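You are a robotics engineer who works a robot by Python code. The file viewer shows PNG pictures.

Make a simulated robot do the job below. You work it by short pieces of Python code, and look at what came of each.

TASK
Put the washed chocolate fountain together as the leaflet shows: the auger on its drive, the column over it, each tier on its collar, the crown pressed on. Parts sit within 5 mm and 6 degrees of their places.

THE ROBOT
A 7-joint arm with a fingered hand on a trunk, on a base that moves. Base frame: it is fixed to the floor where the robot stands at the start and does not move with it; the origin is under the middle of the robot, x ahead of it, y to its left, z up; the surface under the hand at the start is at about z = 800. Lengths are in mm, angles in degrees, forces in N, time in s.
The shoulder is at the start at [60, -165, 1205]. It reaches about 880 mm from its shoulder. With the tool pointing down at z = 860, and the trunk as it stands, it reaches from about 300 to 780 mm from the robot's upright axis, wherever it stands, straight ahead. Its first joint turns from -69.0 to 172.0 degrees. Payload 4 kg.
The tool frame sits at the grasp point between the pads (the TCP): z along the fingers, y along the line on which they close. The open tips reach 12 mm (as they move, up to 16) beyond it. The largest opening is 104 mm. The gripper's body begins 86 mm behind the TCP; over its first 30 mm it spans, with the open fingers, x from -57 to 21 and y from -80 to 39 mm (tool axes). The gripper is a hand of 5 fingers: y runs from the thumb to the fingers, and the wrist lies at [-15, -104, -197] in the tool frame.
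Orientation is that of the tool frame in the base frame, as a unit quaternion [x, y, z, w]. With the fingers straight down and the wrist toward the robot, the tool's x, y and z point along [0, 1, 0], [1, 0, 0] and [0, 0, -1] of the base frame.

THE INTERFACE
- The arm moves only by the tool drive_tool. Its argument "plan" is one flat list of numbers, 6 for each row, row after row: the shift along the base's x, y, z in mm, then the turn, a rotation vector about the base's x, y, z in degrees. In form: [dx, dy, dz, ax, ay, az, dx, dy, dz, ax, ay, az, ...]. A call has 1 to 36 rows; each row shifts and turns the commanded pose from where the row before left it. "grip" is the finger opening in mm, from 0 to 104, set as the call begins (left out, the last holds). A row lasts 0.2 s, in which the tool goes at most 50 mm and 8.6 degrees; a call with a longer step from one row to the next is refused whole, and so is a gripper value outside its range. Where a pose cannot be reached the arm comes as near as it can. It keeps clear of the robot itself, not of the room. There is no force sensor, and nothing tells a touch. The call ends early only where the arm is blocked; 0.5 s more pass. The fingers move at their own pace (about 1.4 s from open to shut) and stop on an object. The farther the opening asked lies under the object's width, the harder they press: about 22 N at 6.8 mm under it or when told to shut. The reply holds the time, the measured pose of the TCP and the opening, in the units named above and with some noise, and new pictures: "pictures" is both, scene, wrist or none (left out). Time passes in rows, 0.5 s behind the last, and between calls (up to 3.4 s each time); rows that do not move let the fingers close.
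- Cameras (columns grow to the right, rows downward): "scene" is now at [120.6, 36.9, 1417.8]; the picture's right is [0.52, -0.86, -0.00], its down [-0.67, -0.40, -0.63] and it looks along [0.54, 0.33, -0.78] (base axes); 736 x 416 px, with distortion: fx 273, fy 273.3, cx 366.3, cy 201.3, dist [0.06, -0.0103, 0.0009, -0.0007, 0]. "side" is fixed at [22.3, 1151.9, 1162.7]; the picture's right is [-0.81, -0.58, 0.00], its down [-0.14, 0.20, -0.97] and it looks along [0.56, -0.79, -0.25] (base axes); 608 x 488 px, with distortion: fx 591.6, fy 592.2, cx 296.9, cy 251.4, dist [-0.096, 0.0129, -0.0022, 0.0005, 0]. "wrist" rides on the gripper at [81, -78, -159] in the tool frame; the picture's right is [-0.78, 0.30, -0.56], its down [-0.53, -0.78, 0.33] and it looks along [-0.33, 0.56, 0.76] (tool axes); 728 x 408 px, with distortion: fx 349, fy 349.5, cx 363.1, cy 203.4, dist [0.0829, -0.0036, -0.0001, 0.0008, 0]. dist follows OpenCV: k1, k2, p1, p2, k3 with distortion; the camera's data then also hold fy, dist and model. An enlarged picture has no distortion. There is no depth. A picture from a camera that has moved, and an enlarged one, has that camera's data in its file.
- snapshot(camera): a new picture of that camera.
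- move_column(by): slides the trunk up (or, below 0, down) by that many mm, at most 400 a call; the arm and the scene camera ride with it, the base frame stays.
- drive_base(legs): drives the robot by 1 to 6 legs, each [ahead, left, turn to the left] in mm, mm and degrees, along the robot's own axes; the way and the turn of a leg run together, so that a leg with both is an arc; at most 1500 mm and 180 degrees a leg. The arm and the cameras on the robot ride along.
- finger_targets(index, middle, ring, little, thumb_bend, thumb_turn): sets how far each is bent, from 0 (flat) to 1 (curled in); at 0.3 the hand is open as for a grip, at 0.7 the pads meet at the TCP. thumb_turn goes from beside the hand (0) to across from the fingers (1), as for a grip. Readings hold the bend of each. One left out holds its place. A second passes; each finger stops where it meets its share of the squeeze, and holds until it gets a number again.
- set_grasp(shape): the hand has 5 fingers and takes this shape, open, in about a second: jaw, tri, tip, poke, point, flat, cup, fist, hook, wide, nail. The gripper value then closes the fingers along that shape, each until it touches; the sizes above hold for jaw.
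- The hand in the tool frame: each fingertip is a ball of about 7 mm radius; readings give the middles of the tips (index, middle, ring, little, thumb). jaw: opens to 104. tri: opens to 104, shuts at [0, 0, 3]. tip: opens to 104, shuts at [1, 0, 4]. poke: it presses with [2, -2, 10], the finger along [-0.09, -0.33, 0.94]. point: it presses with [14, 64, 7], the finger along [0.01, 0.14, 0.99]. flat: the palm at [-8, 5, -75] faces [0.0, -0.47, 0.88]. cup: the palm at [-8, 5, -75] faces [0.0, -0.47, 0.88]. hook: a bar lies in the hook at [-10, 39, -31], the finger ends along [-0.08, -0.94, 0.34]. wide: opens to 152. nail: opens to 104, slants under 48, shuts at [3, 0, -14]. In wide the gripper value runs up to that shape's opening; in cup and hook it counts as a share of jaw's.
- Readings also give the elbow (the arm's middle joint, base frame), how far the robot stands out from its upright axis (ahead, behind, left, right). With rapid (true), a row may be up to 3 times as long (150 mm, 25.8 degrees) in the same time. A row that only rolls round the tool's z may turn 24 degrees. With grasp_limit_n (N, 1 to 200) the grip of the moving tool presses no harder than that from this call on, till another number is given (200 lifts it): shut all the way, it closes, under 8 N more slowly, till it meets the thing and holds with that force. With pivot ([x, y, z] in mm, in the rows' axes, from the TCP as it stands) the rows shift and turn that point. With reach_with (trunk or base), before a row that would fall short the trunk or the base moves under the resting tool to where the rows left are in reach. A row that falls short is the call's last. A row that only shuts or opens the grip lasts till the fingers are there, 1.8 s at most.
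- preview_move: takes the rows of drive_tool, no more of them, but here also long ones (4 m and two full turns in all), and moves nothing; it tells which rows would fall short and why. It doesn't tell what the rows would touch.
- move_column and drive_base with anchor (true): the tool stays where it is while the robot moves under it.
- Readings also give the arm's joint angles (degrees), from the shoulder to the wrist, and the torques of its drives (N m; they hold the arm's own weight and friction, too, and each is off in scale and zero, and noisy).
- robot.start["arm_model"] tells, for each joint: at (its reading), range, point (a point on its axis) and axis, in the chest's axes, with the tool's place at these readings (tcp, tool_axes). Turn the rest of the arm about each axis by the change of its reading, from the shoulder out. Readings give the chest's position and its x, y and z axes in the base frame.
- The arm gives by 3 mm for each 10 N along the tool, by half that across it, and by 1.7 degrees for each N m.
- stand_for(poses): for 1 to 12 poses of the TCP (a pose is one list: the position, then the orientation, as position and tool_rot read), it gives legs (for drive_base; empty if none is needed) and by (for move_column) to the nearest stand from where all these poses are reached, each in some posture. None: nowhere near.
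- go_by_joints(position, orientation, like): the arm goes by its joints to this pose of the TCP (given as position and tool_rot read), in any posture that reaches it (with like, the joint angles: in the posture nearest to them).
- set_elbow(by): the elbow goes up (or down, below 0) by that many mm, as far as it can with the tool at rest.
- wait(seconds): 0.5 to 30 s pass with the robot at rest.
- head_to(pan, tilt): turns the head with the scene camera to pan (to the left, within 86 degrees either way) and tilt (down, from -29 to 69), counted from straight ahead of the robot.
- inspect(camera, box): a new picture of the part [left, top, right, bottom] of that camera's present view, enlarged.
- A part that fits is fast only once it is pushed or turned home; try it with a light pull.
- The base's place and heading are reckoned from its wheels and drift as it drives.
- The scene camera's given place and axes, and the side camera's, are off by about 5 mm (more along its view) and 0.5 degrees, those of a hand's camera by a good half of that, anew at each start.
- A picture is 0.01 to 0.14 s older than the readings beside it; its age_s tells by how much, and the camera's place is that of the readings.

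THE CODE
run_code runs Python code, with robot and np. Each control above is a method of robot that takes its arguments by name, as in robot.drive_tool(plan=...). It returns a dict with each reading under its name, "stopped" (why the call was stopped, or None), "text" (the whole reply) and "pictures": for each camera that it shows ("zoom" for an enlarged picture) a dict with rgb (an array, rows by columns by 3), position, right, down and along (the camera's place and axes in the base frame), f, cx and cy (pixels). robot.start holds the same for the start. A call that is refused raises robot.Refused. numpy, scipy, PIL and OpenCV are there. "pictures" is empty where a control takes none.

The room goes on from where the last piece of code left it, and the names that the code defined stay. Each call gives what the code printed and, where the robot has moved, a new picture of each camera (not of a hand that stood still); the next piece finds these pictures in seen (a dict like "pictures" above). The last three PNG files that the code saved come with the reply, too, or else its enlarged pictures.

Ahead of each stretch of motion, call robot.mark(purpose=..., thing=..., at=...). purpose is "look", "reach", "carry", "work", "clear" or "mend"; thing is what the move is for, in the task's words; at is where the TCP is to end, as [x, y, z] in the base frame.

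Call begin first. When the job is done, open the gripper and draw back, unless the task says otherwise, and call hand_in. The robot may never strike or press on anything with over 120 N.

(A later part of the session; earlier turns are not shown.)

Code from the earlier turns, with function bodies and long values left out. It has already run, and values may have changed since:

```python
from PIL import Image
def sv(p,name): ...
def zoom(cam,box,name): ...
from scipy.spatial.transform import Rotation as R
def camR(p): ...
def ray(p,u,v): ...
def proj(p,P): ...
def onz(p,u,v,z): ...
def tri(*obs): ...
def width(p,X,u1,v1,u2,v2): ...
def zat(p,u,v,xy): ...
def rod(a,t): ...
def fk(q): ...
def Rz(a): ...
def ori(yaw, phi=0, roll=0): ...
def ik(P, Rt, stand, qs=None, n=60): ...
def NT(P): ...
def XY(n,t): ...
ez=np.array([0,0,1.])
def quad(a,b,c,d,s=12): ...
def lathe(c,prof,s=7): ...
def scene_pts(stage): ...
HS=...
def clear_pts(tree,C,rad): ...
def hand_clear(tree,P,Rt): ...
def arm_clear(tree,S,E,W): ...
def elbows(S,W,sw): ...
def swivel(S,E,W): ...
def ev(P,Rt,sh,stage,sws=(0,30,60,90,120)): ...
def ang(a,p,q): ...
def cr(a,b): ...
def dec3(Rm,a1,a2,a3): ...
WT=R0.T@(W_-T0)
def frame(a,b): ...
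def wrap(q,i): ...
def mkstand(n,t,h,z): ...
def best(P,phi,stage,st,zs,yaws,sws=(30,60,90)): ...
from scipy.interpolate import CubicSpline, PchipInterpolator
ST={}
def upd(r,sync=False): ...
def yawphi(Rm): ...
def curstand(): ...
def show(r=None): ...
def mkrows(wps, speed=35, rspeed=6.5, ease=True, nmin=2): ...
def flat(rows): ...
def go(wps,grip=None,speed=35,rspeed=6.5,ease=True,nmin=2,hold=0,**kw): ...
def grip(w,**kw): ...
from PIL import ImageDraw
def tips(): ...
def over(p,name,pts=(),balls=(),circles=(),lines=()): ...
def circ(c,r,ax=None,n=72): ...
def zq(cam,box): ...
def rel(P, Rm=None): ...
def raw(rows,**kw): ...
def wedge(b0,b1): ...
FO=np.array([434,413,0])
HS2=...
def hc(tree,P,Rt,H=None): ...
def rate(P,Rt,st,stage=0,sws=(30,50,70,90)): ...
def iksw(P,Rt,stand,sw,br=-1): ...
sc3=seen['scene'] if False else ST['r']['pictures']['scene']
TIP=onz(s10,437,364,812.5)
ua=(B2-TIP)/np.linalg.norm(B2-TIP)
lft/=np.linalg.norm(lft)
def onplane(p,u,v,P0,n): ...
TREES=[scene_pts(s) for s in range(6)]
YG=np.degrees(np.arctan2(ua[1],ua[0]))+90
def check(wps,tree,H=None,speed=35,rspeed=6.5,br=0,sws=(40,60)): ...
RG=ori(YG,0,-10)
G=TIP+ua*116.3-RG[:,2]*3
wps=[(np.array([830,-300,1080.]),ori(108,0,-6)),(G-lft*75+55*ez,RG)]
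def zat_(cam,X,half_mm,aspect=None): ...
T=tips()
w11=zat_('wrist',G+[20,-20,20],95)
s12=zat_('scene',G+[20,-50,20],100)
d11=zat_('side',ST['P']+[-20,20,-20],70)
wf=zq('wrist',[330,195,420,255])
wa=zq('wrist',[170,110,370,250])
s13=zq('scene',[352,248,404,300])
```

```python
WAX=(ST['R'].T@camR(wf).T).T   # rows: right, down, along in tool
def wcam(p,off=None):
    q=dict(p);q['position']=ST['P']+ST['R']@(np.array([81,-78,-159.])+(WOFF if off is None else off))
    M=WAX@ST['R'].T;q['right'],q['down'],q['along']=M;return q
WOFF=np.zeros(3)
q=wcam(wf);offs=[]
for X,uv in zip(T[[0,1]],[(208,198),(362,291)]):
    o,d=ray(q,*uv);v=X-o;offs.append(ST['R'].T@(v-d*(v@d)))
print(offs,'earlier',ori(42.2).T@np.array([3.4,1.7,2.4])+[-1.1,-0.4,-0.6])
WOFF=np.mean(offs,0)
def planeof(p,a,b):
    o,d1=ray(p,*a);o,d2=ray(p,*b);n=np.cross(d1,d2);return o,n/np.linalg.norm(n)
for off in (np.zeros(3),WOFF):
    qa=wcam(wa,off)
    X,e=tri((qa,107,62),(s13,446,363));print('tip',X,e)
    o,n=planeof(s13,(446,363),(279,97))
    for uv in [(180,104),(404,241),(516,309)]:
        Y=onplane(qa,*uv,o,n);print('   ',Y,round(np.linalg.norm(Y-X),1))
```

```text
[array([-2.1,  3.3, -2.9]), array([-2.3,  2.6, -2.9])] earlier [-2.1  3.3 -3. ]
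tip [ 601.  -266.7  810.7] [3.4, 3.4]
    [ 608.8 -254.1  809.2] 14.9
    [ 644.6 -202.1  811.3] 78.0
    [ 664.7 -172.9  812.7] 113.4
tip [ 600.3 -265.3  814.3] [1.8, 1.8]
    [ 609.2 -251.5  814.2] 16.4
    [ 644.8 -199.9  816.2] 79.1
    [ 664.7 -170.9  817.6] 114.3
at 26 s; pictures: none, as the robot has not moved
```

```python
qa=wcam(wa);o,n=planeof(s13,(446,363),(279,97))
TIP=onplane(qa,107,62,o,n);Y=onplane(qa,516,309,o,n);ua=(Y-TIP)/np.linalg.norm(Y-TIP);lft=np.cross(ez,ua);lft/=np.linalg.norm(lft);upv=np.cross(ua,lft)
print(TIP,Y,np.degrees(np.arctan2(ua[1],ua[0])),np.degrees(np.arcsin(ua[2])))
def helix(T0_,u,e1,e2,s0,pitch=16.1,r=12.4,s1=15,s2=190):
    s=np.arange(s1,s2,0.4);a=(s-s0)/pitch*2*np.pi   # right-handed about u; e1 at s0
    return T0_+s[:,None]*u+r*(np.cos(a)[:,None]*e1+np.sin(a)[:,None]*e2)
def dots(p,name,*sets):
    im=Image.fromarray(p['rgb']).copy();d=ImageDraw.Draw(im)
    for X,c in zip(sets,[(255,0,0),(0,255,0),(0,160,255),(255,255,0)]*3):
        for u,v in proj(p,X): d.ellipse([u-.6,v-.6,u+.6,v+.6],fill=c)
    im.save(name)
H=helix(TIP,ua,-lft,np.cross(ua,-lft),27.5)
dots(qa,'a.png',H);dots(s13,'b.png',H)
```

```text
[ 599.  -266.6  812.9] [ 664.7 -170.9  817.6] 55.51320829427807 2.291749032326614
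at 26 s; pictures: a.png, b.png
```

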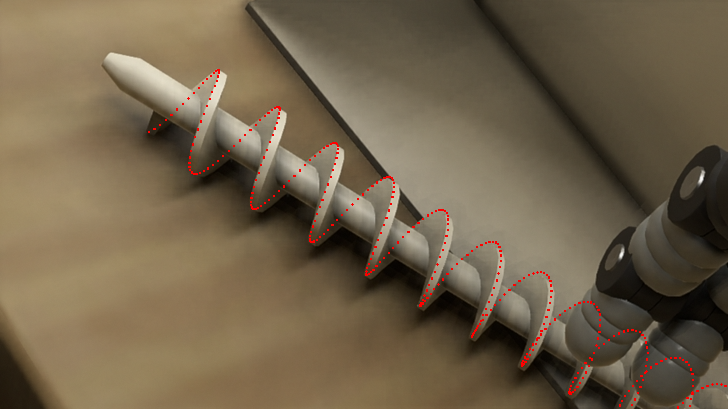

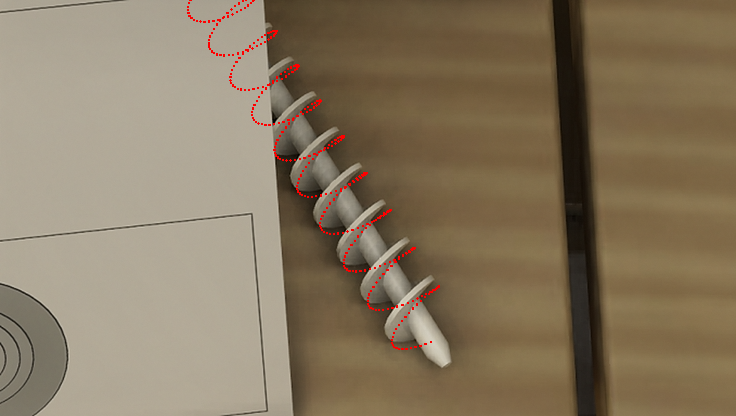

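```python
YG=np.degrees(np.arctan2(ua[1],ua[0]))+90
RG=ori(YG,-2.3,-10);print(RG[:,0]@ua)
G=TIP+ua*117.1-RG[:,2]*2.3
wps=[rel(G-lft*28+36*ez,RG),rel(G-lft*3+22*ez,RG),rel(G,RG)]
rows,poses=mkrows(wps,18);print([int(hc(TREES[0],P,Rm).min()) for P,Rm in poses])
go(wps,speed=18)
T=tips();H=helix(TIP,ua,-lft,np.cross(ua,-lft),28.1)
w14=wcam(zq('wrist',[260,170,440,370]));over(w14,'a.png',pts=[TIP+ua*117.1],balls=T[[0,1,4]]);dots(w14,'b.png',H)
print('auger in tool',ST['R'].T@(TIP+ua*117.1-ST['P']))
```

```text
-0.9999999896310563
[56, 48, 39, 28, 19, 19, 24, 27]
t 28.1 stop None P [ 665.5 -171.8  818.8] cmd [ 666.7 -171.4  817.2] ypr [145.3  -2.3 -10.2] grip 43.8
  q [  28.8   17.5  -34.1   54.2   77.9  -82.5 -108.7] sw 40 elbow [569.8, -461.5, 1102.1] stand [ 242.7 -368.7   32.5 1383.4] tq [14.76, 1.68, 4.04, 4.89, 0.69, 0.16, -0.15]
auger in tool [-1.1  0.9  1.4]
at 28 s; pictures: scene, wrist, side, a.png, b.png
```

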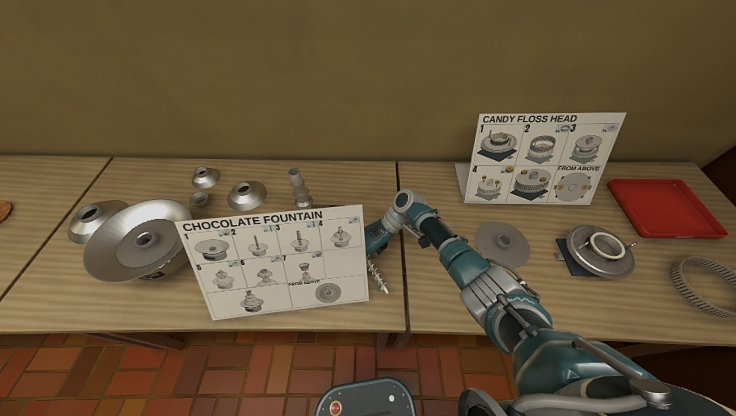

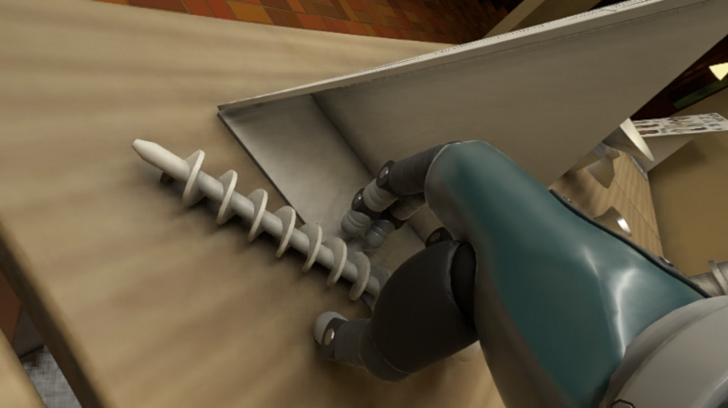

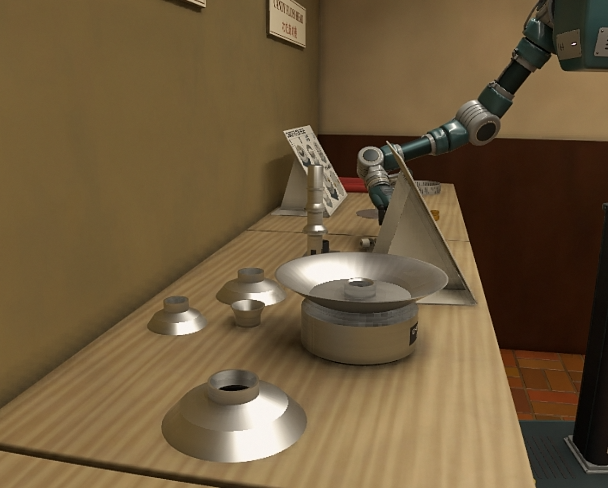

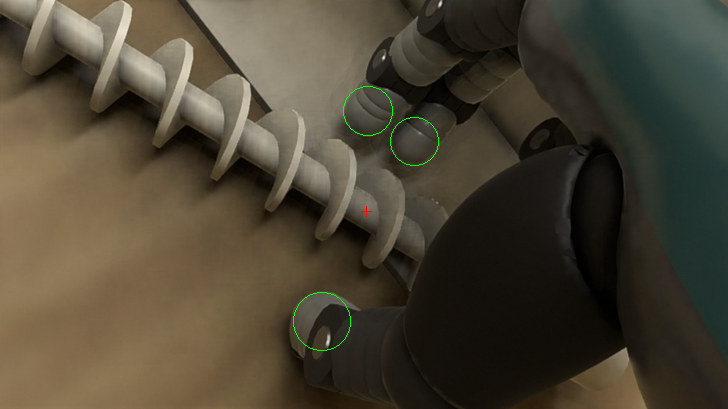

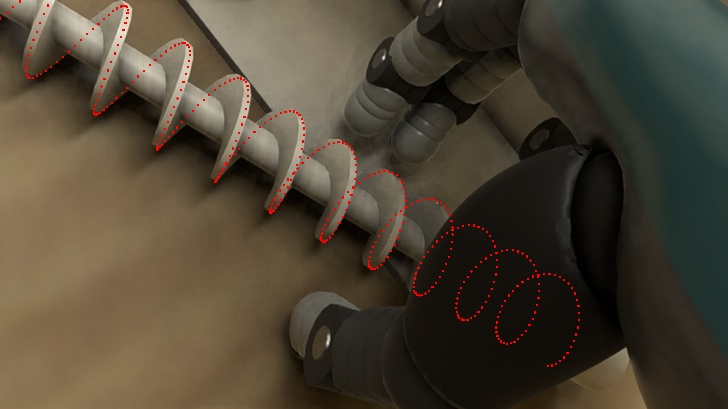

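```python
grip(0,grasp_limit_n=200)
T=tips()
w15=wcam(zq('wrist',[260,170,440,370]));over(w15,'a.png',pts=[TIP+ua*117.1],balls=T[[0,1,4]])
w16=wcam(zq('wrist',[110,120,420,350]));dots(w16,'b.png',H)
```

```text
t 29.7 stop None P [ 665.9 -171.9  818.7] cmd [ 666.7 -171.4  817.2] ypr [145.4  -2.2 -10.1] grip 21.7
  q [  28.8   17.5  -34.1   54.1   77.9  -82.5 -108.7] sw 40 elbow [569.8, -461.5, 1102.1] stand [ 242.8 -368.7   32.5 1383.4] tq [14.59, 0.98, 3.84, 4.83, 0.7, 0.09, -0.13]
  tips [[9.0, 17.3, 3.9], [-9.1, 18.2, 2.8], [-24.9, -6.7, -57.6], [-36.1, -8.7, -63.5], [-0.2, -17.0, 1.8]] [0.62, 0.62, 0.97, 0.98, 0.62, 1.0]
at 30 s; pictures: scene, wrist, side, a.png, b.png
```

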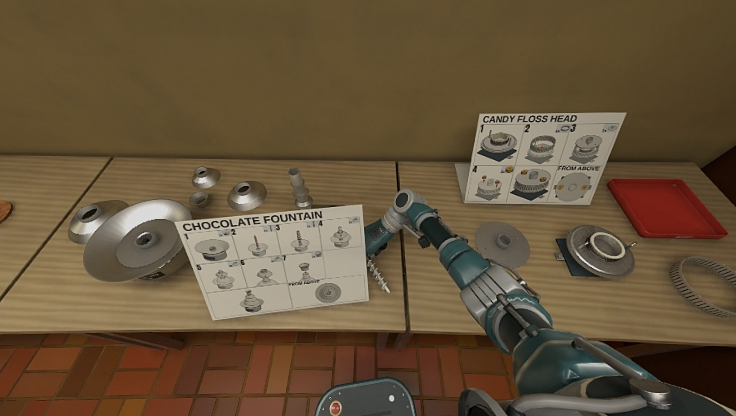

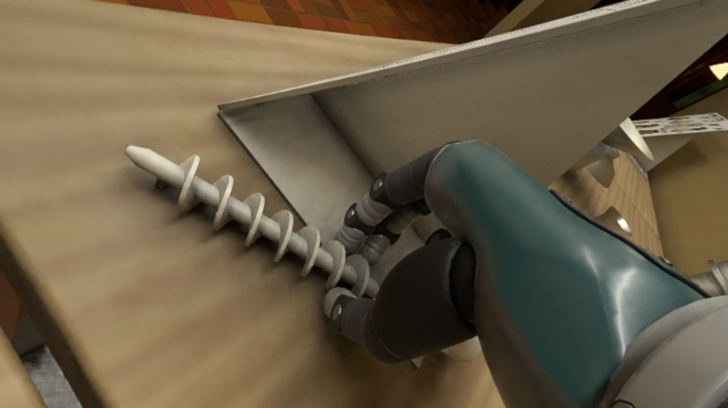

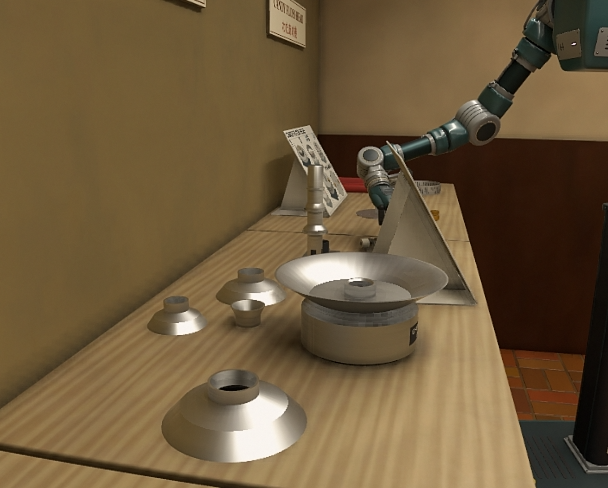

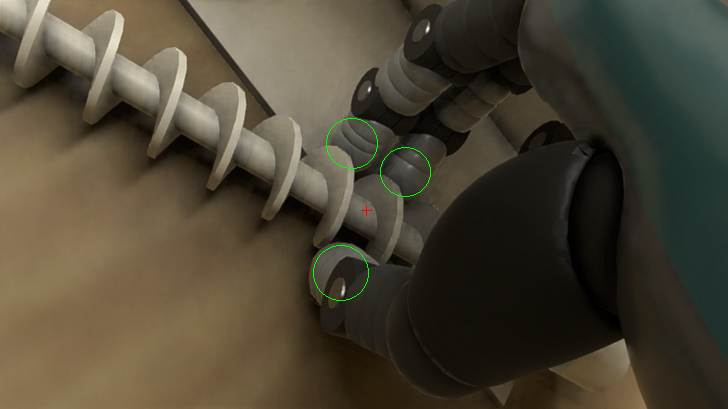

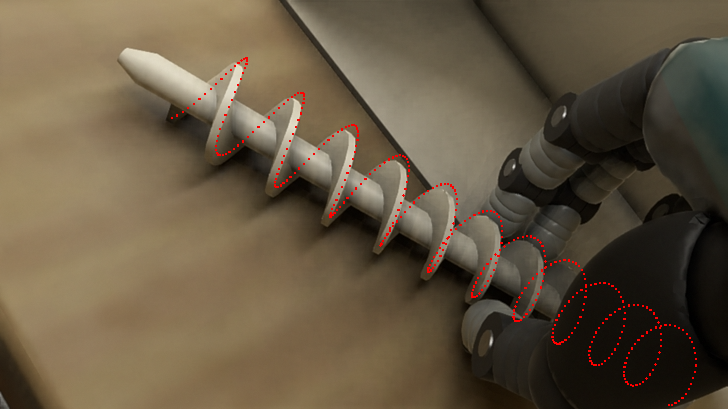

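```python
c=ST['cP'].copy()
go([(c+10*ez-lft*2,ST['cR']),(c+20*ez-lft*30,ST['cR']),(c+30*ez-lft*100,ST['cR'])],speed=16)
print(ST['r']['fingertips'])
T=tips()
w17=wcam(zq('wrist',[110,120,420,350]));sv(w17,'a.png')
s17=zat_('scene',ST['P'],130);sv(s17,'b.png')
d17=zat_('side',ST['P']+ua*60,70);sv(d17,'c.png')
```

```text
t 31.9 stop None P [ 749.3 -228.7  848.2] cmd [ 749.1 -228.   847.2] ypr [145.5  -2.1 -10.2] grip 18.9
  q [  36.6   22.   -31.1   43.3   80.7  -90.4 -117.5] sw 44 elbow [613.1, -464.3, 1137.7] stand [ 243.5 -369.    32.5 1383.4] tq [15.85, 3.23, 4.15, 4.82, 0.55, 0.07, -0.12]
[[8.1, 17.1, 4.0], [-7.4, 16.4, 3.7], [-26.0, -5.3, -65.9], [-37.1, -5.1, -71.3], [-0.1, -15.2, 2.5]]
at 32 s; pictures: scene, wrist, side, a.png, b.png, c.png
```

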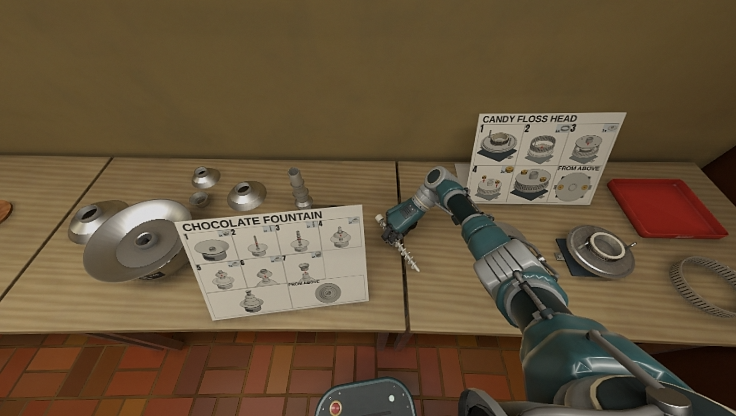

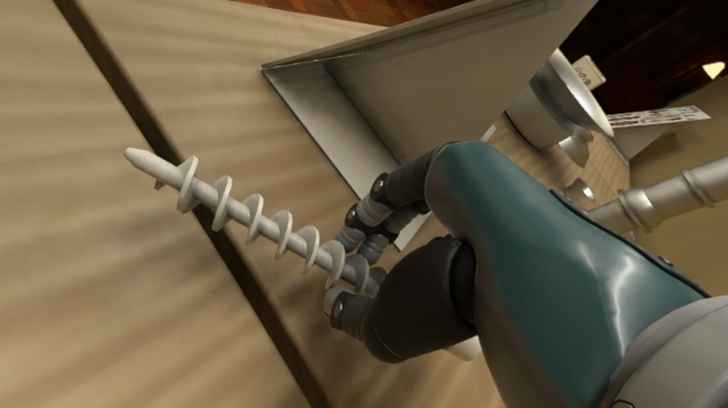

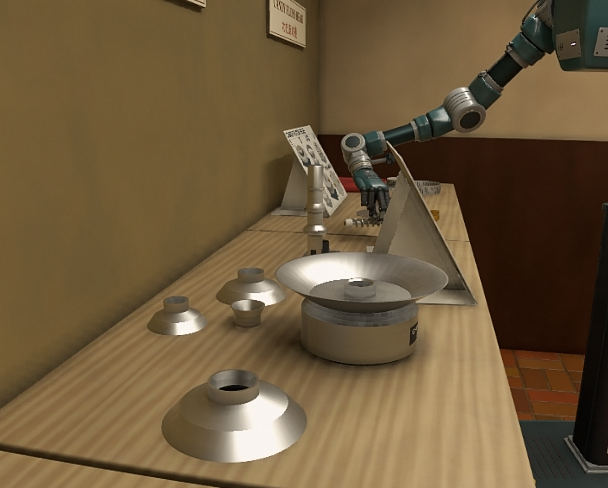

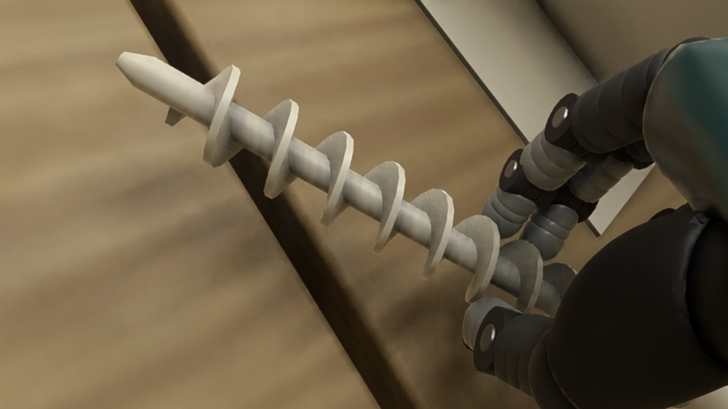

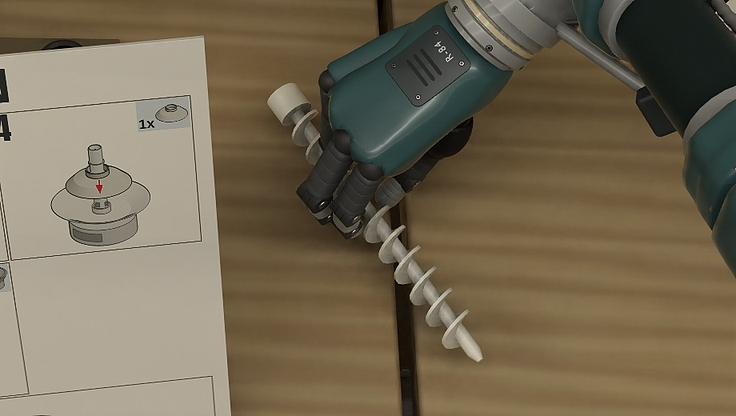

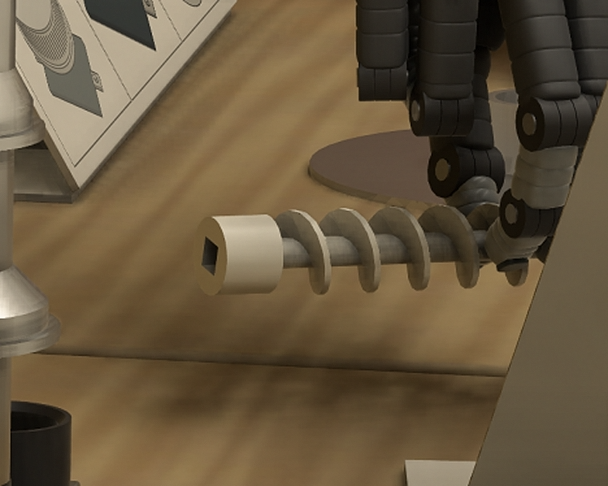

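```python
o,d=ray(d17,225,255);Xh=o+d*np.linalg.norm(ST['P']+ua*95-o)
d18=zat_('side',Xh,17);sv(d18,'a.png')
s18=zat_('scene',ST['P']+ua*85,25);sv(s18,'b.png')
w18=wcam(zq('wrist',[440,320,500,375]));sv(w18,'c.png')
X,e=tri((w17,121,60),(s17,479,359));print('tip',X,e,ST['R'].T@(X-ST['P']))
```

```text
tip [ 686.3 -324.3  841.8] [2.1, 2.1] [114.7  -2.6   1.8]
at 32 s; pictures: a.png, b.png, c.png
```

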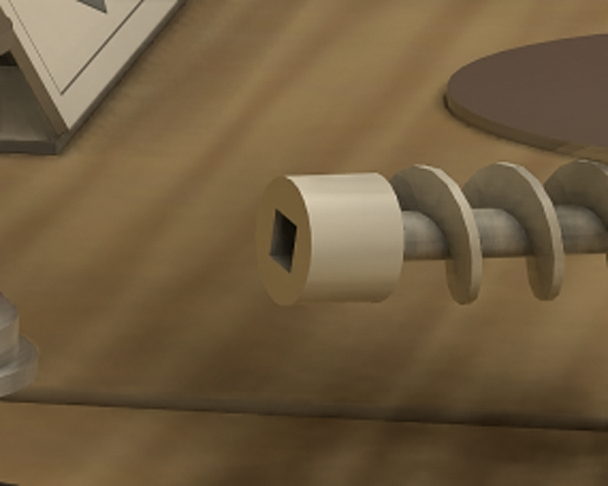

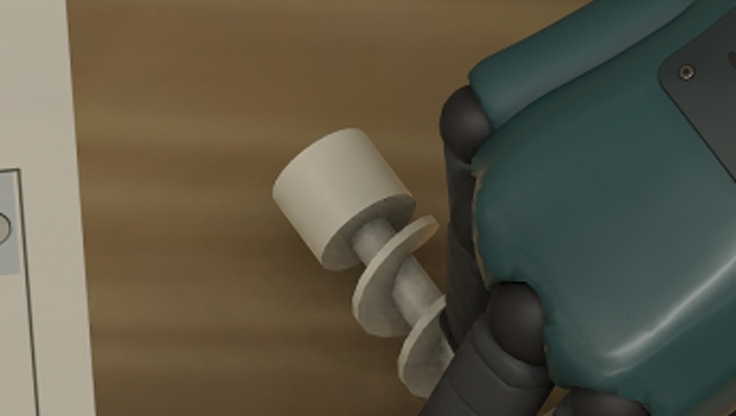

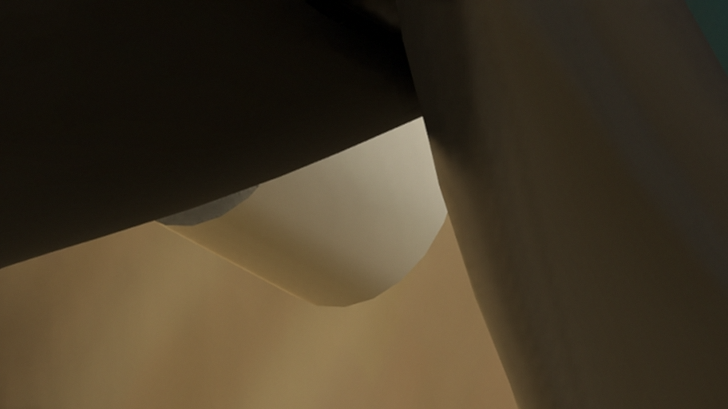

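```python
axw=ST['R']@np.array([114.7,-3.4,-1.2]);axw/=np.linalg.norm(axw)
hubt=tri((s18,318,172),(d18,284,240));print(hubt,ST['R'].T@(hubt[0]-ST['P']))
sq=np.array([onplane(d18,u,v,Xh,axw) for u,v in [(277,209),(297,226),(292,272),(270,255)]])
angs=[]
for i in range(4):
    e=ST['R'].T@(sq[(i+1)%4]-sq[i]);a=np.degrees(np.arctan2(e[2],e[1]));angs.append((a+45)%90-45);print(round(np.linalg.norm(e),1),round(a,1))
SQ=np.mean(angs);print('square angle from tool y toward z',SQ)
# upright: x up; angle y->z is counter-clockwise from above; edge azimuth = psi-90+SQ
psi=(26+90-SQ);print('psi',psi,psi-90)
for ps in (psi,psi-90):
  for n_,t_,h in [(30,50,10),(30,150,10),(60,250,10),(60,350,10),(60,450,10),(60,550,10),(60,550,0)]:
    o=[]
    for sw in (20,45,70):
        r=iksw(FO+982*ez,ori(ps-90,90),mkstand(n_,t_,h,1384),sw,1)
        o.append(None if r is None else (r[0][4:].round().astype(int).tolist(),int(r[1]),int(arm_clear(TREES[1],*r[2:]))))
    print(int(ps),(n_,t_,h),o)
  print(hc(TREES[1],FO+982*ez,ori(ps-90,90)).round())
```

```text
(array([ 797.7, -147.7,  852.2]), [2.8, 2.8]) [-94.2   6.1   0.6]
8.3 20.7
8.6 107.2
9.1 -161.4
8.9 -67.8
square angle from tool y toward z 19.6743559006054
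psi 96.3256440993946 6.325644099394594
96 (30, 50, 10) [([34, 13, 69], 34, 25), ([79, 27, 42], 45, 25), ([98, 43, 41], 50, 25)]
96 (30, 150, 10) [([-35, 17, 135], 35, 25), ([41, 18, 75], 50, 25), ([78, 33, 54], 58, 25)]
96 (60, 250, 10) [([-61, 34, 158], 14, 25), ([-17, 23, 128], 43, 25), ([40, 27, 84], 53, 25)]
96 (60, 350, 10) [([-69, 53, 165], 6, 25), ([-42, 39, 152], 20, 25), ([0, 32, 124], 48, 25)]
96 (60, 450, 10) [([-72, 68, 167], 5, 25), ([-48, 55, 158], 14, 25), ([-17, 46, 141], 31, 25)]
96 (60, 550, 10) [([-72, 80, 163], 8, 25), ([-48, 70, 157], 14, 25), ([-22, 63, 147], 25, 25)]
96 (60, 550, 0) [([-71, 77, 162], 9, 25), ([-47, 67, 156], 15, 25), ([-20, 61, 146], 26, 25)]
[23. 35. 22. 26. 29. 60. 40. 71. 71. 81. 77. 88. 90. 86. 73. 31. 49. 77.]
6 (30, 50, 10) [None, None, None]
6 (30, 150, 10) [([114, 112, 21], 2, 62), ([140, 120, 28], -5, 62), ([169, 124, 38], -9, 62)]
6 (60, 250, 10) [([108, 111, 14], 3, 62), ([133, 124, 22], -9, 62), ([163, 132, 38], -17, 62)]
6 (60, 350, 10) [([104, 100, 12], 14, 62), ([125, 116, 19], 0, 62), ([151, 127, 34], -12, 62)]
6 (60, 450, 10) [([99, 83, 12], 32, 62), ([117, 100, 18], 14, 62), ([138, 115, 29], 0, 62)]
6 (60, 550, 10) [([94, 62, 14], 32, 62), ([110, 80, 18], 35, 62), ([127, 96, 27], 19, 62)]
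6 (60, 550, 0) [([96, 64, 13], 35, 62), ([112, 81, 18], 33, 62), ([130, 97, 27], 18, 62)]
[ 61.  35.  22.  26.  29.  60.  40.  71.  72.  81.  77.  88.  90.  86.  73.  31.  49. 143.]
at 32 s; pictures: none, as the robot has not moved
```

```python
def armpts():
    r=ST['r'];t,Rm,pts,axs=fk(np.array(r['joint angles']));C=np.array(r['chest axes']).T;o=np.array(r['chest position'])
    return pts@C.T+o,axs@C.T,C@t+o
pts,axs,tc=armpts();print(tc,ST['P'])
Wp=ST['P']+ST['R']@WT;print(Wp,pts[5])
def drum(W,ax,h=42,r=43): return np.vstack([circ(W+ax*k,r,ax) for k in (-h,h)])
sw_=zat_('scene',Wp,110);dw_=zat_('side',Wp,110)
dots(sw_,'a.png',drum(Wp,axs[5]));dots(dw_,'b.png',drum(Wp,axs[5]))
```

```text
[ 746.6 -226.6  850.1] [ 749.3 -228.7  848.2]
[ 867.5 -299.8 1024.3] [ 864.4 -297.9 1026.4]
at 32 s; pictures: a.png, b.png
```

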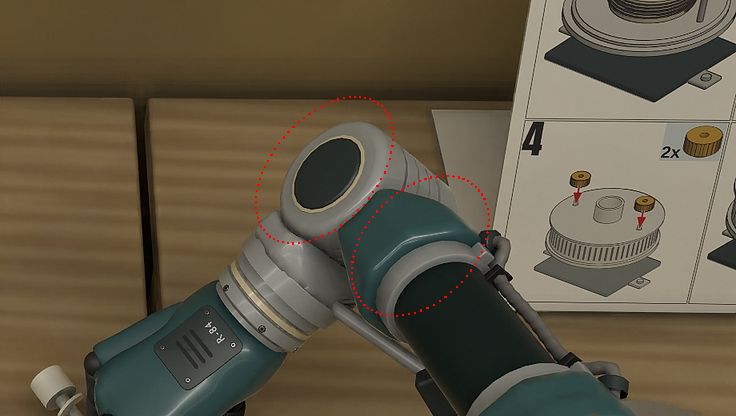

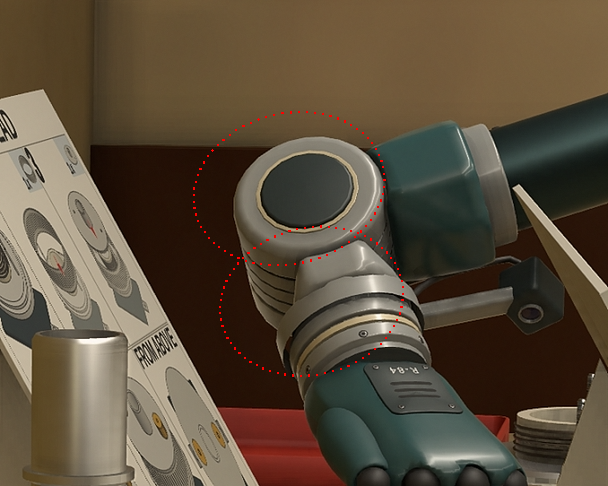

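```python
HS[0,3]=48;HS2[0,3]=48;HS[1,3]=36;HS2[1,3]=36
AUGS=np.array([[x,0,3,13] for x in range(-95,116,15)],float)
HA=np.vstack([HS2,AUGS])
stM=curstand();stA=mkstand(20,40,9.2,stM[3]);print(np.array(stM),np.array(stA))
dS=np.array(stM[:2]+[0])-np.array(stA[:2]+[0])
RU=ori(6,90);PU=FO+dS+1215*ez+np.array([-20,-20,0])
qe=iksw(PU,RU,stM,45,1)[0];qs=np.array(ST['r']['joint angles']);print(qs,qe,PU)
def fkw(q,st):
    t,Rm,pts,axs=fk(q);Rb=Rz(st[2]);o=np.array([st[0],st[1],st[3]]);return Rb@t+o,Rb@Rm,pts@Rb.T+o
for k in np.linspace(0,1,9):
    P,Rm,pts=fkw(qs+(qe-qs)*k,stM);print(round(k,2),P,'x',Rm[:,0].round(2).tolist(),'z',Rm[:,2].round(2).tolist(),int(hc(TREES[0],P,Rm,HA).min()))
dR=R.from_matrix(RU@ST['cR'].T).as_rotvec();print('direct',np.degrees(dR),np.degrees(np.linalg.norm(dR)))
```

```text
[ 243.5 -369.    32.5 1383.4] [   2.6   44.7   32.5 1383.4]
[  36.6   22.   -31.1   43.3   80.7  -90.4 -117.5] [ 24.   30.4 -50.5 120.3 154.4  38.5 -30.2] [ 654.9  -20.7 1215. ]
0.0 [ 748.6 -227.   851.9] x [-0.57, -0.82, -0.04] z [-0.12, 0.13, -0.98] 88
0.12 [ 762.4 -150.7  884.1] x [-0.75, -0.64, -0.18] z [-0.02, 0.29, -0.96] 69
0.25 [762.7 -83.7 936.3] x [-0.89, -0.4, -0.22] z [0.02, 0.46, -0.89] 41
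0.38 [ 751.9  -32.6 1000.6] x [-0.98, -0.16, -0.13] z [-0.0, 0.62, -0.79] 21
0.5 [ 734.4   -0.6 1067.9] x [-0.99, 0.02, 0.1] z [-0.05, 0.76, -0.65] 7
0.62 [ 715.    12.8 1129.2] x [-0.91, 0.11, 0.41] z [-0.11, 0.87, -0.48] 44
0.75 [ 696.1   11.1 1176.9] x [-0.7, 0.11, 0.71] z [-0.15, 0.94, -0.29] 64
0.88 [ 677.2   -1.2 1206. ] x [-0.38, 0.06, 0.92] z [-0.15, 0.98, -0.12] 87
1.0 [ 654.9  -20.7 1215. ] x [-0.0, 0.0, 1.0] z [-0.1, 0.99, -0.0] 51
direct [ 17.7 108.5 -95.5] 145.63179531210244
at 32 s; pictures: none, as the robot has not moved
```

```python
ks=[0.25,0.5,0.75,1.0]
Pw=[np.array([775,-225,940.]),np.array([780,-190,1070.]),np.array([750,-110,1175.]),np.array([690,-30,1215.])]
Rw=[R.from_rotvec(dR*k).as_matrix()@ST['cR'] for k in (0.2,0.48,0.76,1)]
wps=list(zip(Pw,Rw))
rows,poses=mkrows(wps,30,6.0);print(len(rows),[int(hc(TREES[0],P,Rm,HA).min()) for P,Rm in poses])
print([int((P+HA[:,:3]@Rm.T-HA[:,3:]*ez)[:,2].min()) for P,Rm in poses])
for P,Rm in poses[::2]:
    print([ (lambda r:None if r is None else r[0][3:].round().astype(int).tolist())(iksw(P,Rm,stM,45,b)) for b in (-1,1)])
extra=[np.r_[FO+dS+1050*ez-poses[-1][0],0,0,0],[0,0,-70,0,0,0]]
print(robot.preview_move(plan=flat(np.vstack([rows,extra])))['text'])
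```

```text
27 [91, 93, 95, 97, 98, 97, 95, 92, 88, 81, 73, 68, 68, 72, 78, 85, 85, 84, 86, 92, 93, 88, 83, 78, 73, 70, 68]
[834, 849, 865, 879, 893, 907, 921, 935, 949, 963, 976, 989, 1001, 1012, 1025, 1037, 1049, 1059, 1068, 1076, 1082, 1088, 1093, 1099, 1103, 1105, 1107]
[[41, 83, -90, -118], [41, -97, 90, 62]]
[[37, 90, -94, -113], [37, -90, 94, 67]]
[[35, 98, -96, -106], [35, -82, 96, 74]]
[[39, 106, -96, -95], [39, -74, 96, 85]]
[[45, 113, -93, -82], [45, -67, 93, 98]]
[[53, 120, -87, -70], [53, -60, 87, 110]]
[[62, 125, -78, -58], [62, -55, 78, 122]]
[[72, 128, -67, -47], [72, -52, 67, 133]]
[[83, 128, -53, -35], [83, -52, 53, 145]]
[[93, 125, -38, -22], [93, -55, 38, 158]]
[[101, 112, -22, -2], [101, -68, 22, 178]]
[[109, 53, -11, 64], [109, -127, 11, -116]]
[[115, -10, -23, 133], [115, 170, 23, -47]]
[[117, -19, -33, 145], [117, 161, 33, -35]]
every row is in reach
fingertips at the last pose, as now bent (base frame): [[691.0, 5.0, 989.0], [691.0, 4.0, 973.0], [676.0, -66.0, 956.0], [676.0, -72.0, 944.0], [658.0, 0.0, 981.0]]
at 32 s; pictures: scene, wrist, side
```

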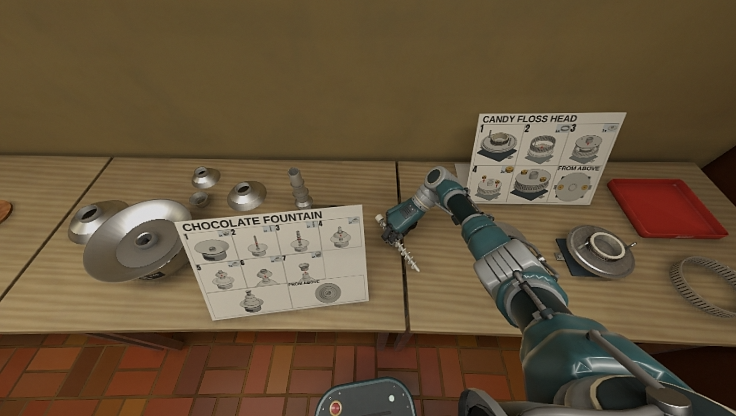

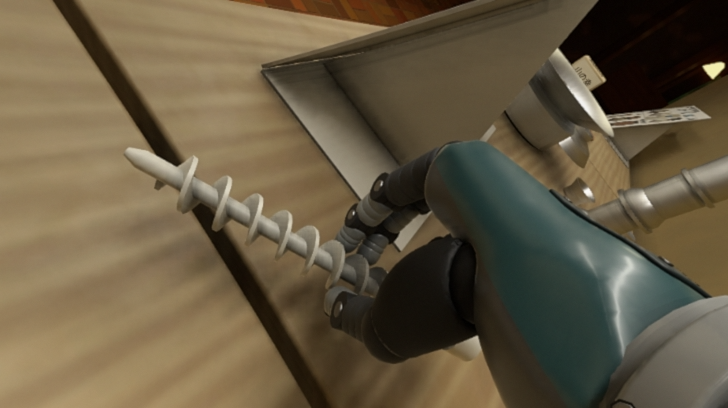

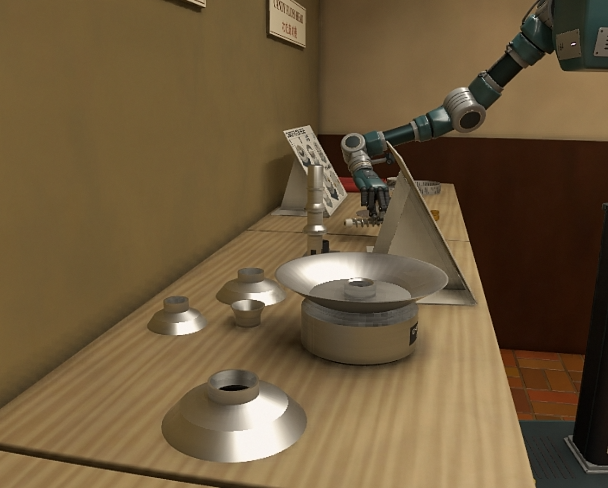

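```python
RU=ori(-12,90);PU=np.array([745,-75,1220.])
qe=iksw(PU,RU,stM,42,1)[0];print(qe)
qv=qs+(qe-qs)*0.42
Pv,Rv,_=fkw(qv,stM);print(Pv)
r=iksw(np.array([800,-190,1070.]),Rv,stM,44,-1);qv=r[0];print(qv)
f=CubicSpline([0,0.45,1],np.array([qs,qv,qe]),bc_type='natural')
P0_,R0_,_=fkw(qs,stM);eP=ST['cP']-P0_;eR=R.from_matrix(ST['cR']@R0_.T).as_rotvec()
wps=[]
for k in np.linspace(0,1,11)[1:]:
    P,Rm,pts=fkw(f(k),stM);wps.append((P+eP*(1-k),R.from_rotvec(eR*(1-k)).as_matrix()@Rm))
    print(round(k,1),P,f(k),int(hc(TREES[0],P,Rm,HA).min()),int((P+HA[:,:3]@Rm.T-HA[:,3:]*ez)[:,2].min()))
rows,poses=mkrows(wps,30,6.5);print(len(rows))
print(robot.preview_move(plan=flat(rows))['text'])
```

```text
[ 19.6  30.5 -41.  119.8 148.5  47.7 -28.3]
[ 781.8  -31.  1025.7]
[ 12.2  36.2  -9.5  90.8 107.7 -49.3 -75.4]
0.1 [ 763.2 -218.1  878.6] [  29.7   26.1  -24.    55.    86.4  -83.1 -108. ] 91 849
0.2 [ 781.1 -215.7  921.2] [ 23.3  29.8 -17.7  66.3  92.2 -75.2 -98.5] 87 886
0.3 [ 795.1 -211.9  975.9] [ 17.8  33.  -12.7  77.   98.2 -66.2 -89.1] 64 940
0.4 [ 800.6 -199.9 1037.9] [ 13.7  35.4  -9.9  86.6 104.5 -55.5 -79.9] 36 1008
0.5 [ 797.5 -177.9 1101.8] [ 11.3  36.7  -9.8  94.7 111.1 -42.5 -70.9] 25 1071
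0.6 [ 789.6 -151.1 1161.8] [ 10.8  36.8 -12.6 101.5 118.1 -27.3 -62.1] 102 1122
0.7 [ 781.4 -126.7 1210.4] [ 11.7  36.  -17.7 107.1 125.5 -10.1 -53.5] 124 1133
0.8 [ 774.6 -106.4 1239.1] [ 13.7  34.6 -24.5 111.8 133.    8.4 -45.1] 141 1141
0.9 [ 764.9  -89.  1242. ] [ 16.5  32.6 -32.4 115.9 140.7  27.8 -36.7] 123 1139
1.0 [ 745.  -75. 1220.] [ 19.6  30.5 -41.  119.8 148.5  47.7 -28.3] 91 1112
30
every row is in reach
fingertips at the last pose, as now bent (base frame): [[762.0, -75.0, 1229.0], [761.0, -76.0, 1213.0], [726.0, -138.0, 1196.0], [724.0, -144.0, 1184.0], [729.0, -69.0, 1221.0]]
at 32 s; pictures: scene, wrist, side
```

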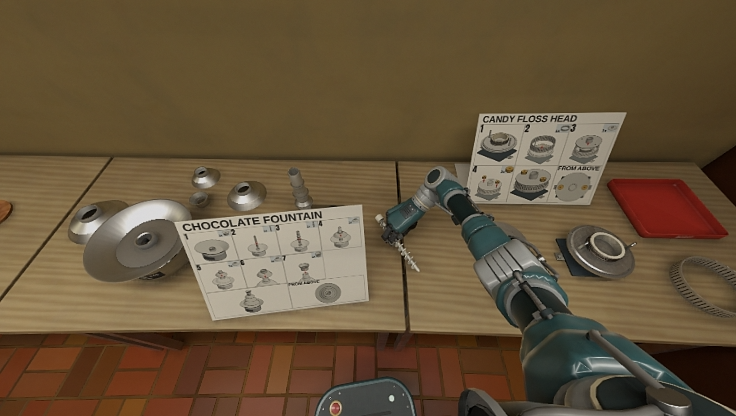

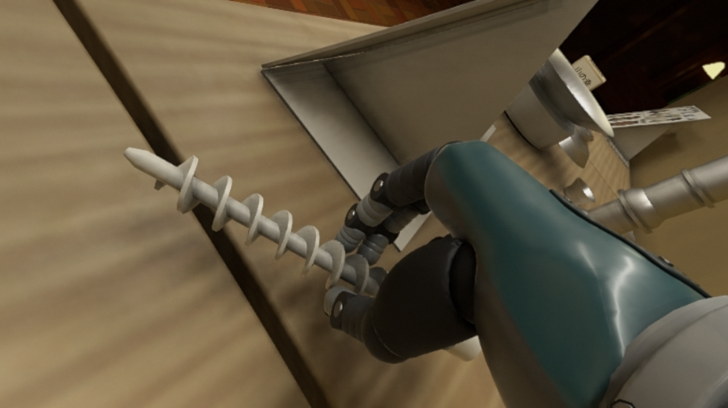

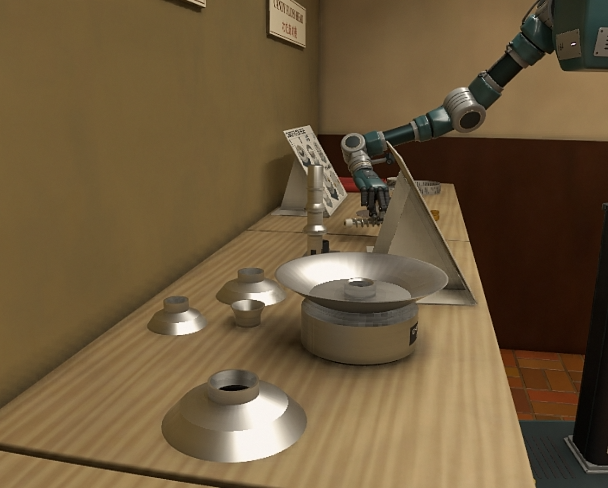

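```python
qv=iksw(np.array([830,-220,1075.]),Rv,stM,44,-1)[0]
f=CubicSpline([0,0.45,1],np.array([qs,qv,qe]),bc_type='natural')
wps=[]
for k in np.linspace(0,1,11)[1:]:
    P,Rm,pts=fkw(f(k),stM);wps.append((P+eP*(1-k),R.from_rotvec(eR*(1-k)).as_matrix()@Rm))
rows,poses=mkrows(wps,30,6.5);cl=[int(hc(TREES[0],P,Rm,HA).min()) for P,Rm in poses];print(cl)
pv=robot.preview_move(plan=flat(rows))['text'];print(pv[:60])
assert min(cl)>45 and pv.startswith('every')
robot.mark(purpose='carry',thing='auger',at=[434,413,982])
go(wps,speed=30,rspeed=6.5);print(ST['r']['fingertips'])
w19=wcam(zq('wrist',[110,120,420,350]));sv(w19,'a.png')
pts,axs,tc=armpts();print([NT(p) for p in pts[[1,3,5]]])
```

```text
[92, 94, 98, 103, 109, 106, 102, 95, 86, 75, 62, 51, 59, 80, 106, 132, 141, 142, 144, 148, 151, 147, 138, 132, 126, 122, 117, 107, 97, 91]
every row is in reach
fingertips at the last pose, as now be
t 38.8 stop None P [ 745.1  -75.8 1219.1] cmd [ 745.  -75. 1220.] ypr [ 39.1  89.9 -50.9] grip 18.8
  q [ 21.9  32.2 -43.8 120.1 148.1  49.5 -25.9] sw 45 elbow [572.9, -552.7, 1112.0] stand [ 241.9 -370.8   32.5 1383.8] tq [11.37, 2.03, 5.52, 5.43, -1.03, -0.11, -0.16]
[[8.1, 17.1, 4.0], [-9.3, 17.1, 3.0], [-25.5, -4.4, -65.8], [-37.1, -5.1, -71.3], [-0.1, -15.2, 2.5]]
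[array([ 158.1, -587.1, 1383.7]), array([ 307.6, -734.5, 1115.5]), array([ 452.1, -463.3, 1207.1])]
at 39 s; pictures: scene, wrist, side, a.png
```

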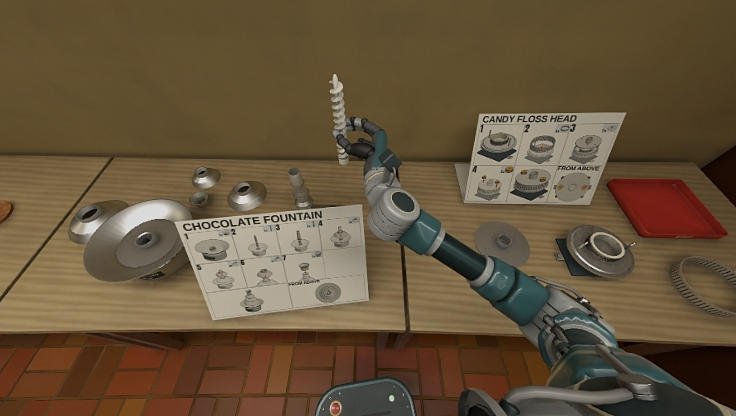

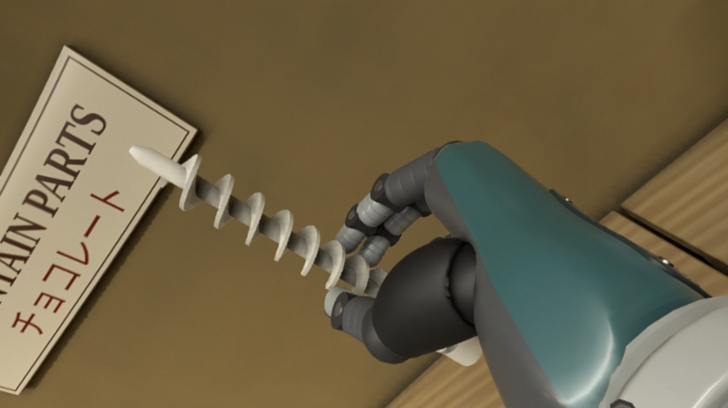

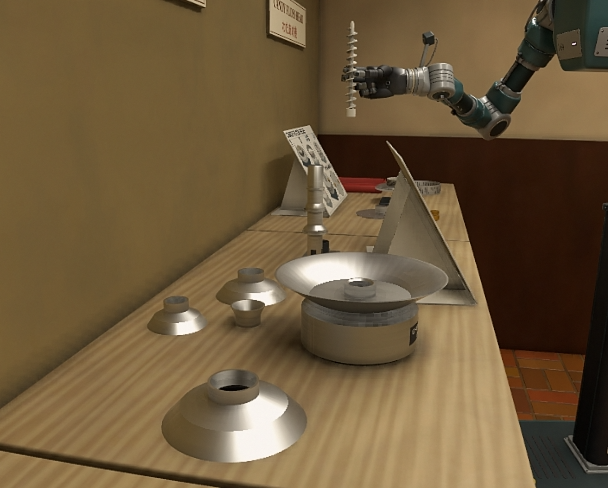

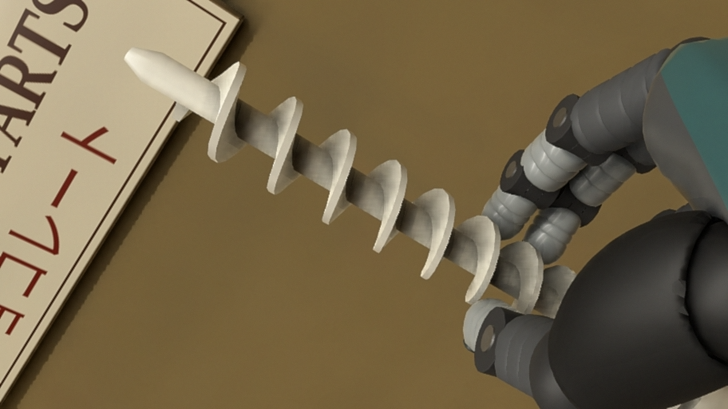

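```python
upd(robot.drive_base(legs=[[15,472,0]]),True);show()
print(ST['r']['robot x, y, heading'])
s20=zat_('scene',FO+897*ez,40);sv(s20,'a.png')
print(proj(s20,[FO+897.5*ez]))
```

```text
t 42.1 stop None P [ 498.7  341.6 1220.2] cmd [ 498.7  341.6 1220.2] ypr [-32.5  89.7  20.5] grip 17.5
  q [ 22.   32.1 -43.9 120.  148.1  49.5 -26. ] sw 45 elbow [328.3, -136.7, 1117.3] stand [  -4.6   46.3   32.4 1382.2] tq [11.5, 3.07, 6.21, 4.92, -0.97, -0.24, -0.16]
[-7.5, 45.7, 32.6]
[[366.3 210.2]]
at 42 s; pictures: scene, wrist, side, a.png
```

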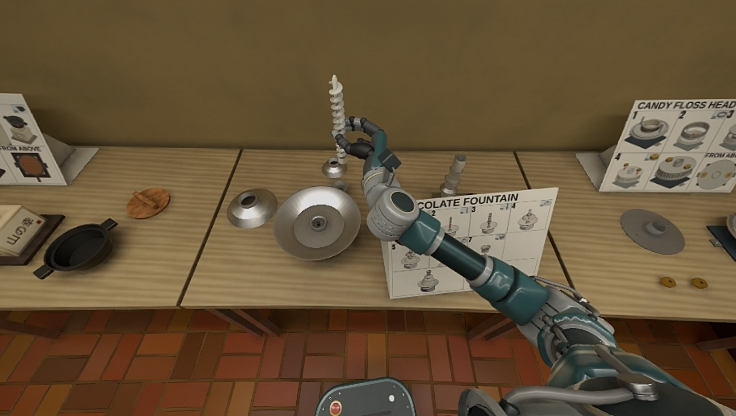

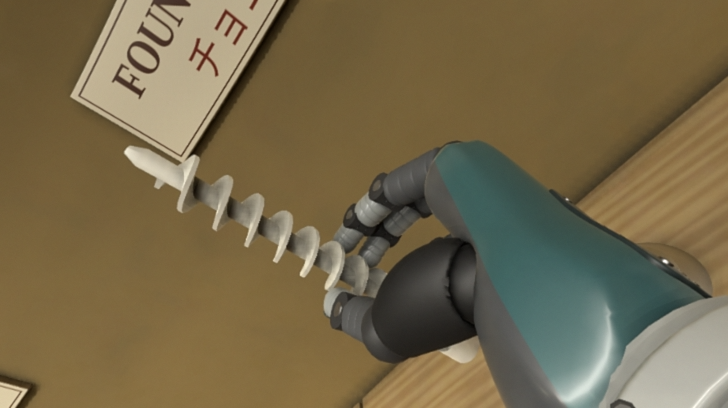

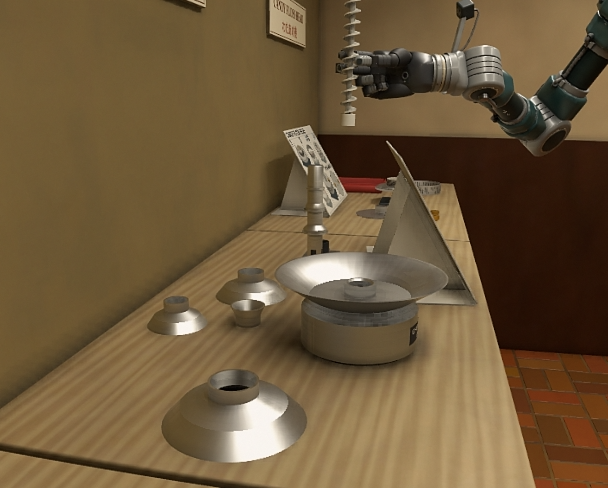

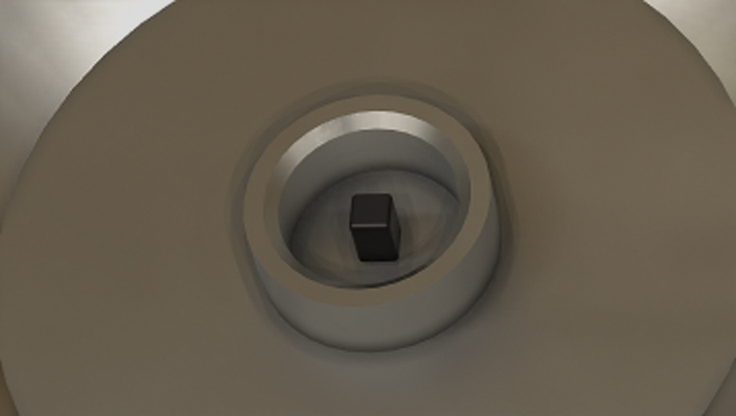

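```python
Fs=onz(s20,367,200,897.5);pc=np.array([onz(s20,u,v,894) for u,v in [(353,194),(392,194),(390,225),(350,225)]])
print('socket',Fs,'peg',pc.mean(0),[round(np.degrees(np.arctan2(*(pc[(i+1)%4]-pc[i])[[1,0]])),1) for i in range(4)])
SC4=seen['scene'];print('BL',onz(SC4,391,298,803),'TR',onz(SC4,559,188,1066))
s21=zq('scene',[290,68,390,172]);sv(s21,'a.png')
d21=zq('side',[290,0,420,135]);sv(d21,'b.png')
w21=wcam(zq('wrist',[110,120,420,350]));sv(w21,'c.png')
print(ST['r']['fingertips'])
```

```text
socket [436.1 414.1 897.5] peg [436.2 413.8 894. ] [np.float64(-65.5), np.float64(-152.9), np.float64(114.5), np.float64(25.8)]
BL [349.4 140.  803. ] TR [ 681.6 -141.4 1066. ]
[[8.9, 15.8, 3.7], [-9.2, 17.6, 3.9], [-25.5, -4.4, -65.8], [-37.1, -5.1, -71.3], [-0.3, -17.4, 2.6]]
at 42 s; pictures: a.png, b.png, c.png
```

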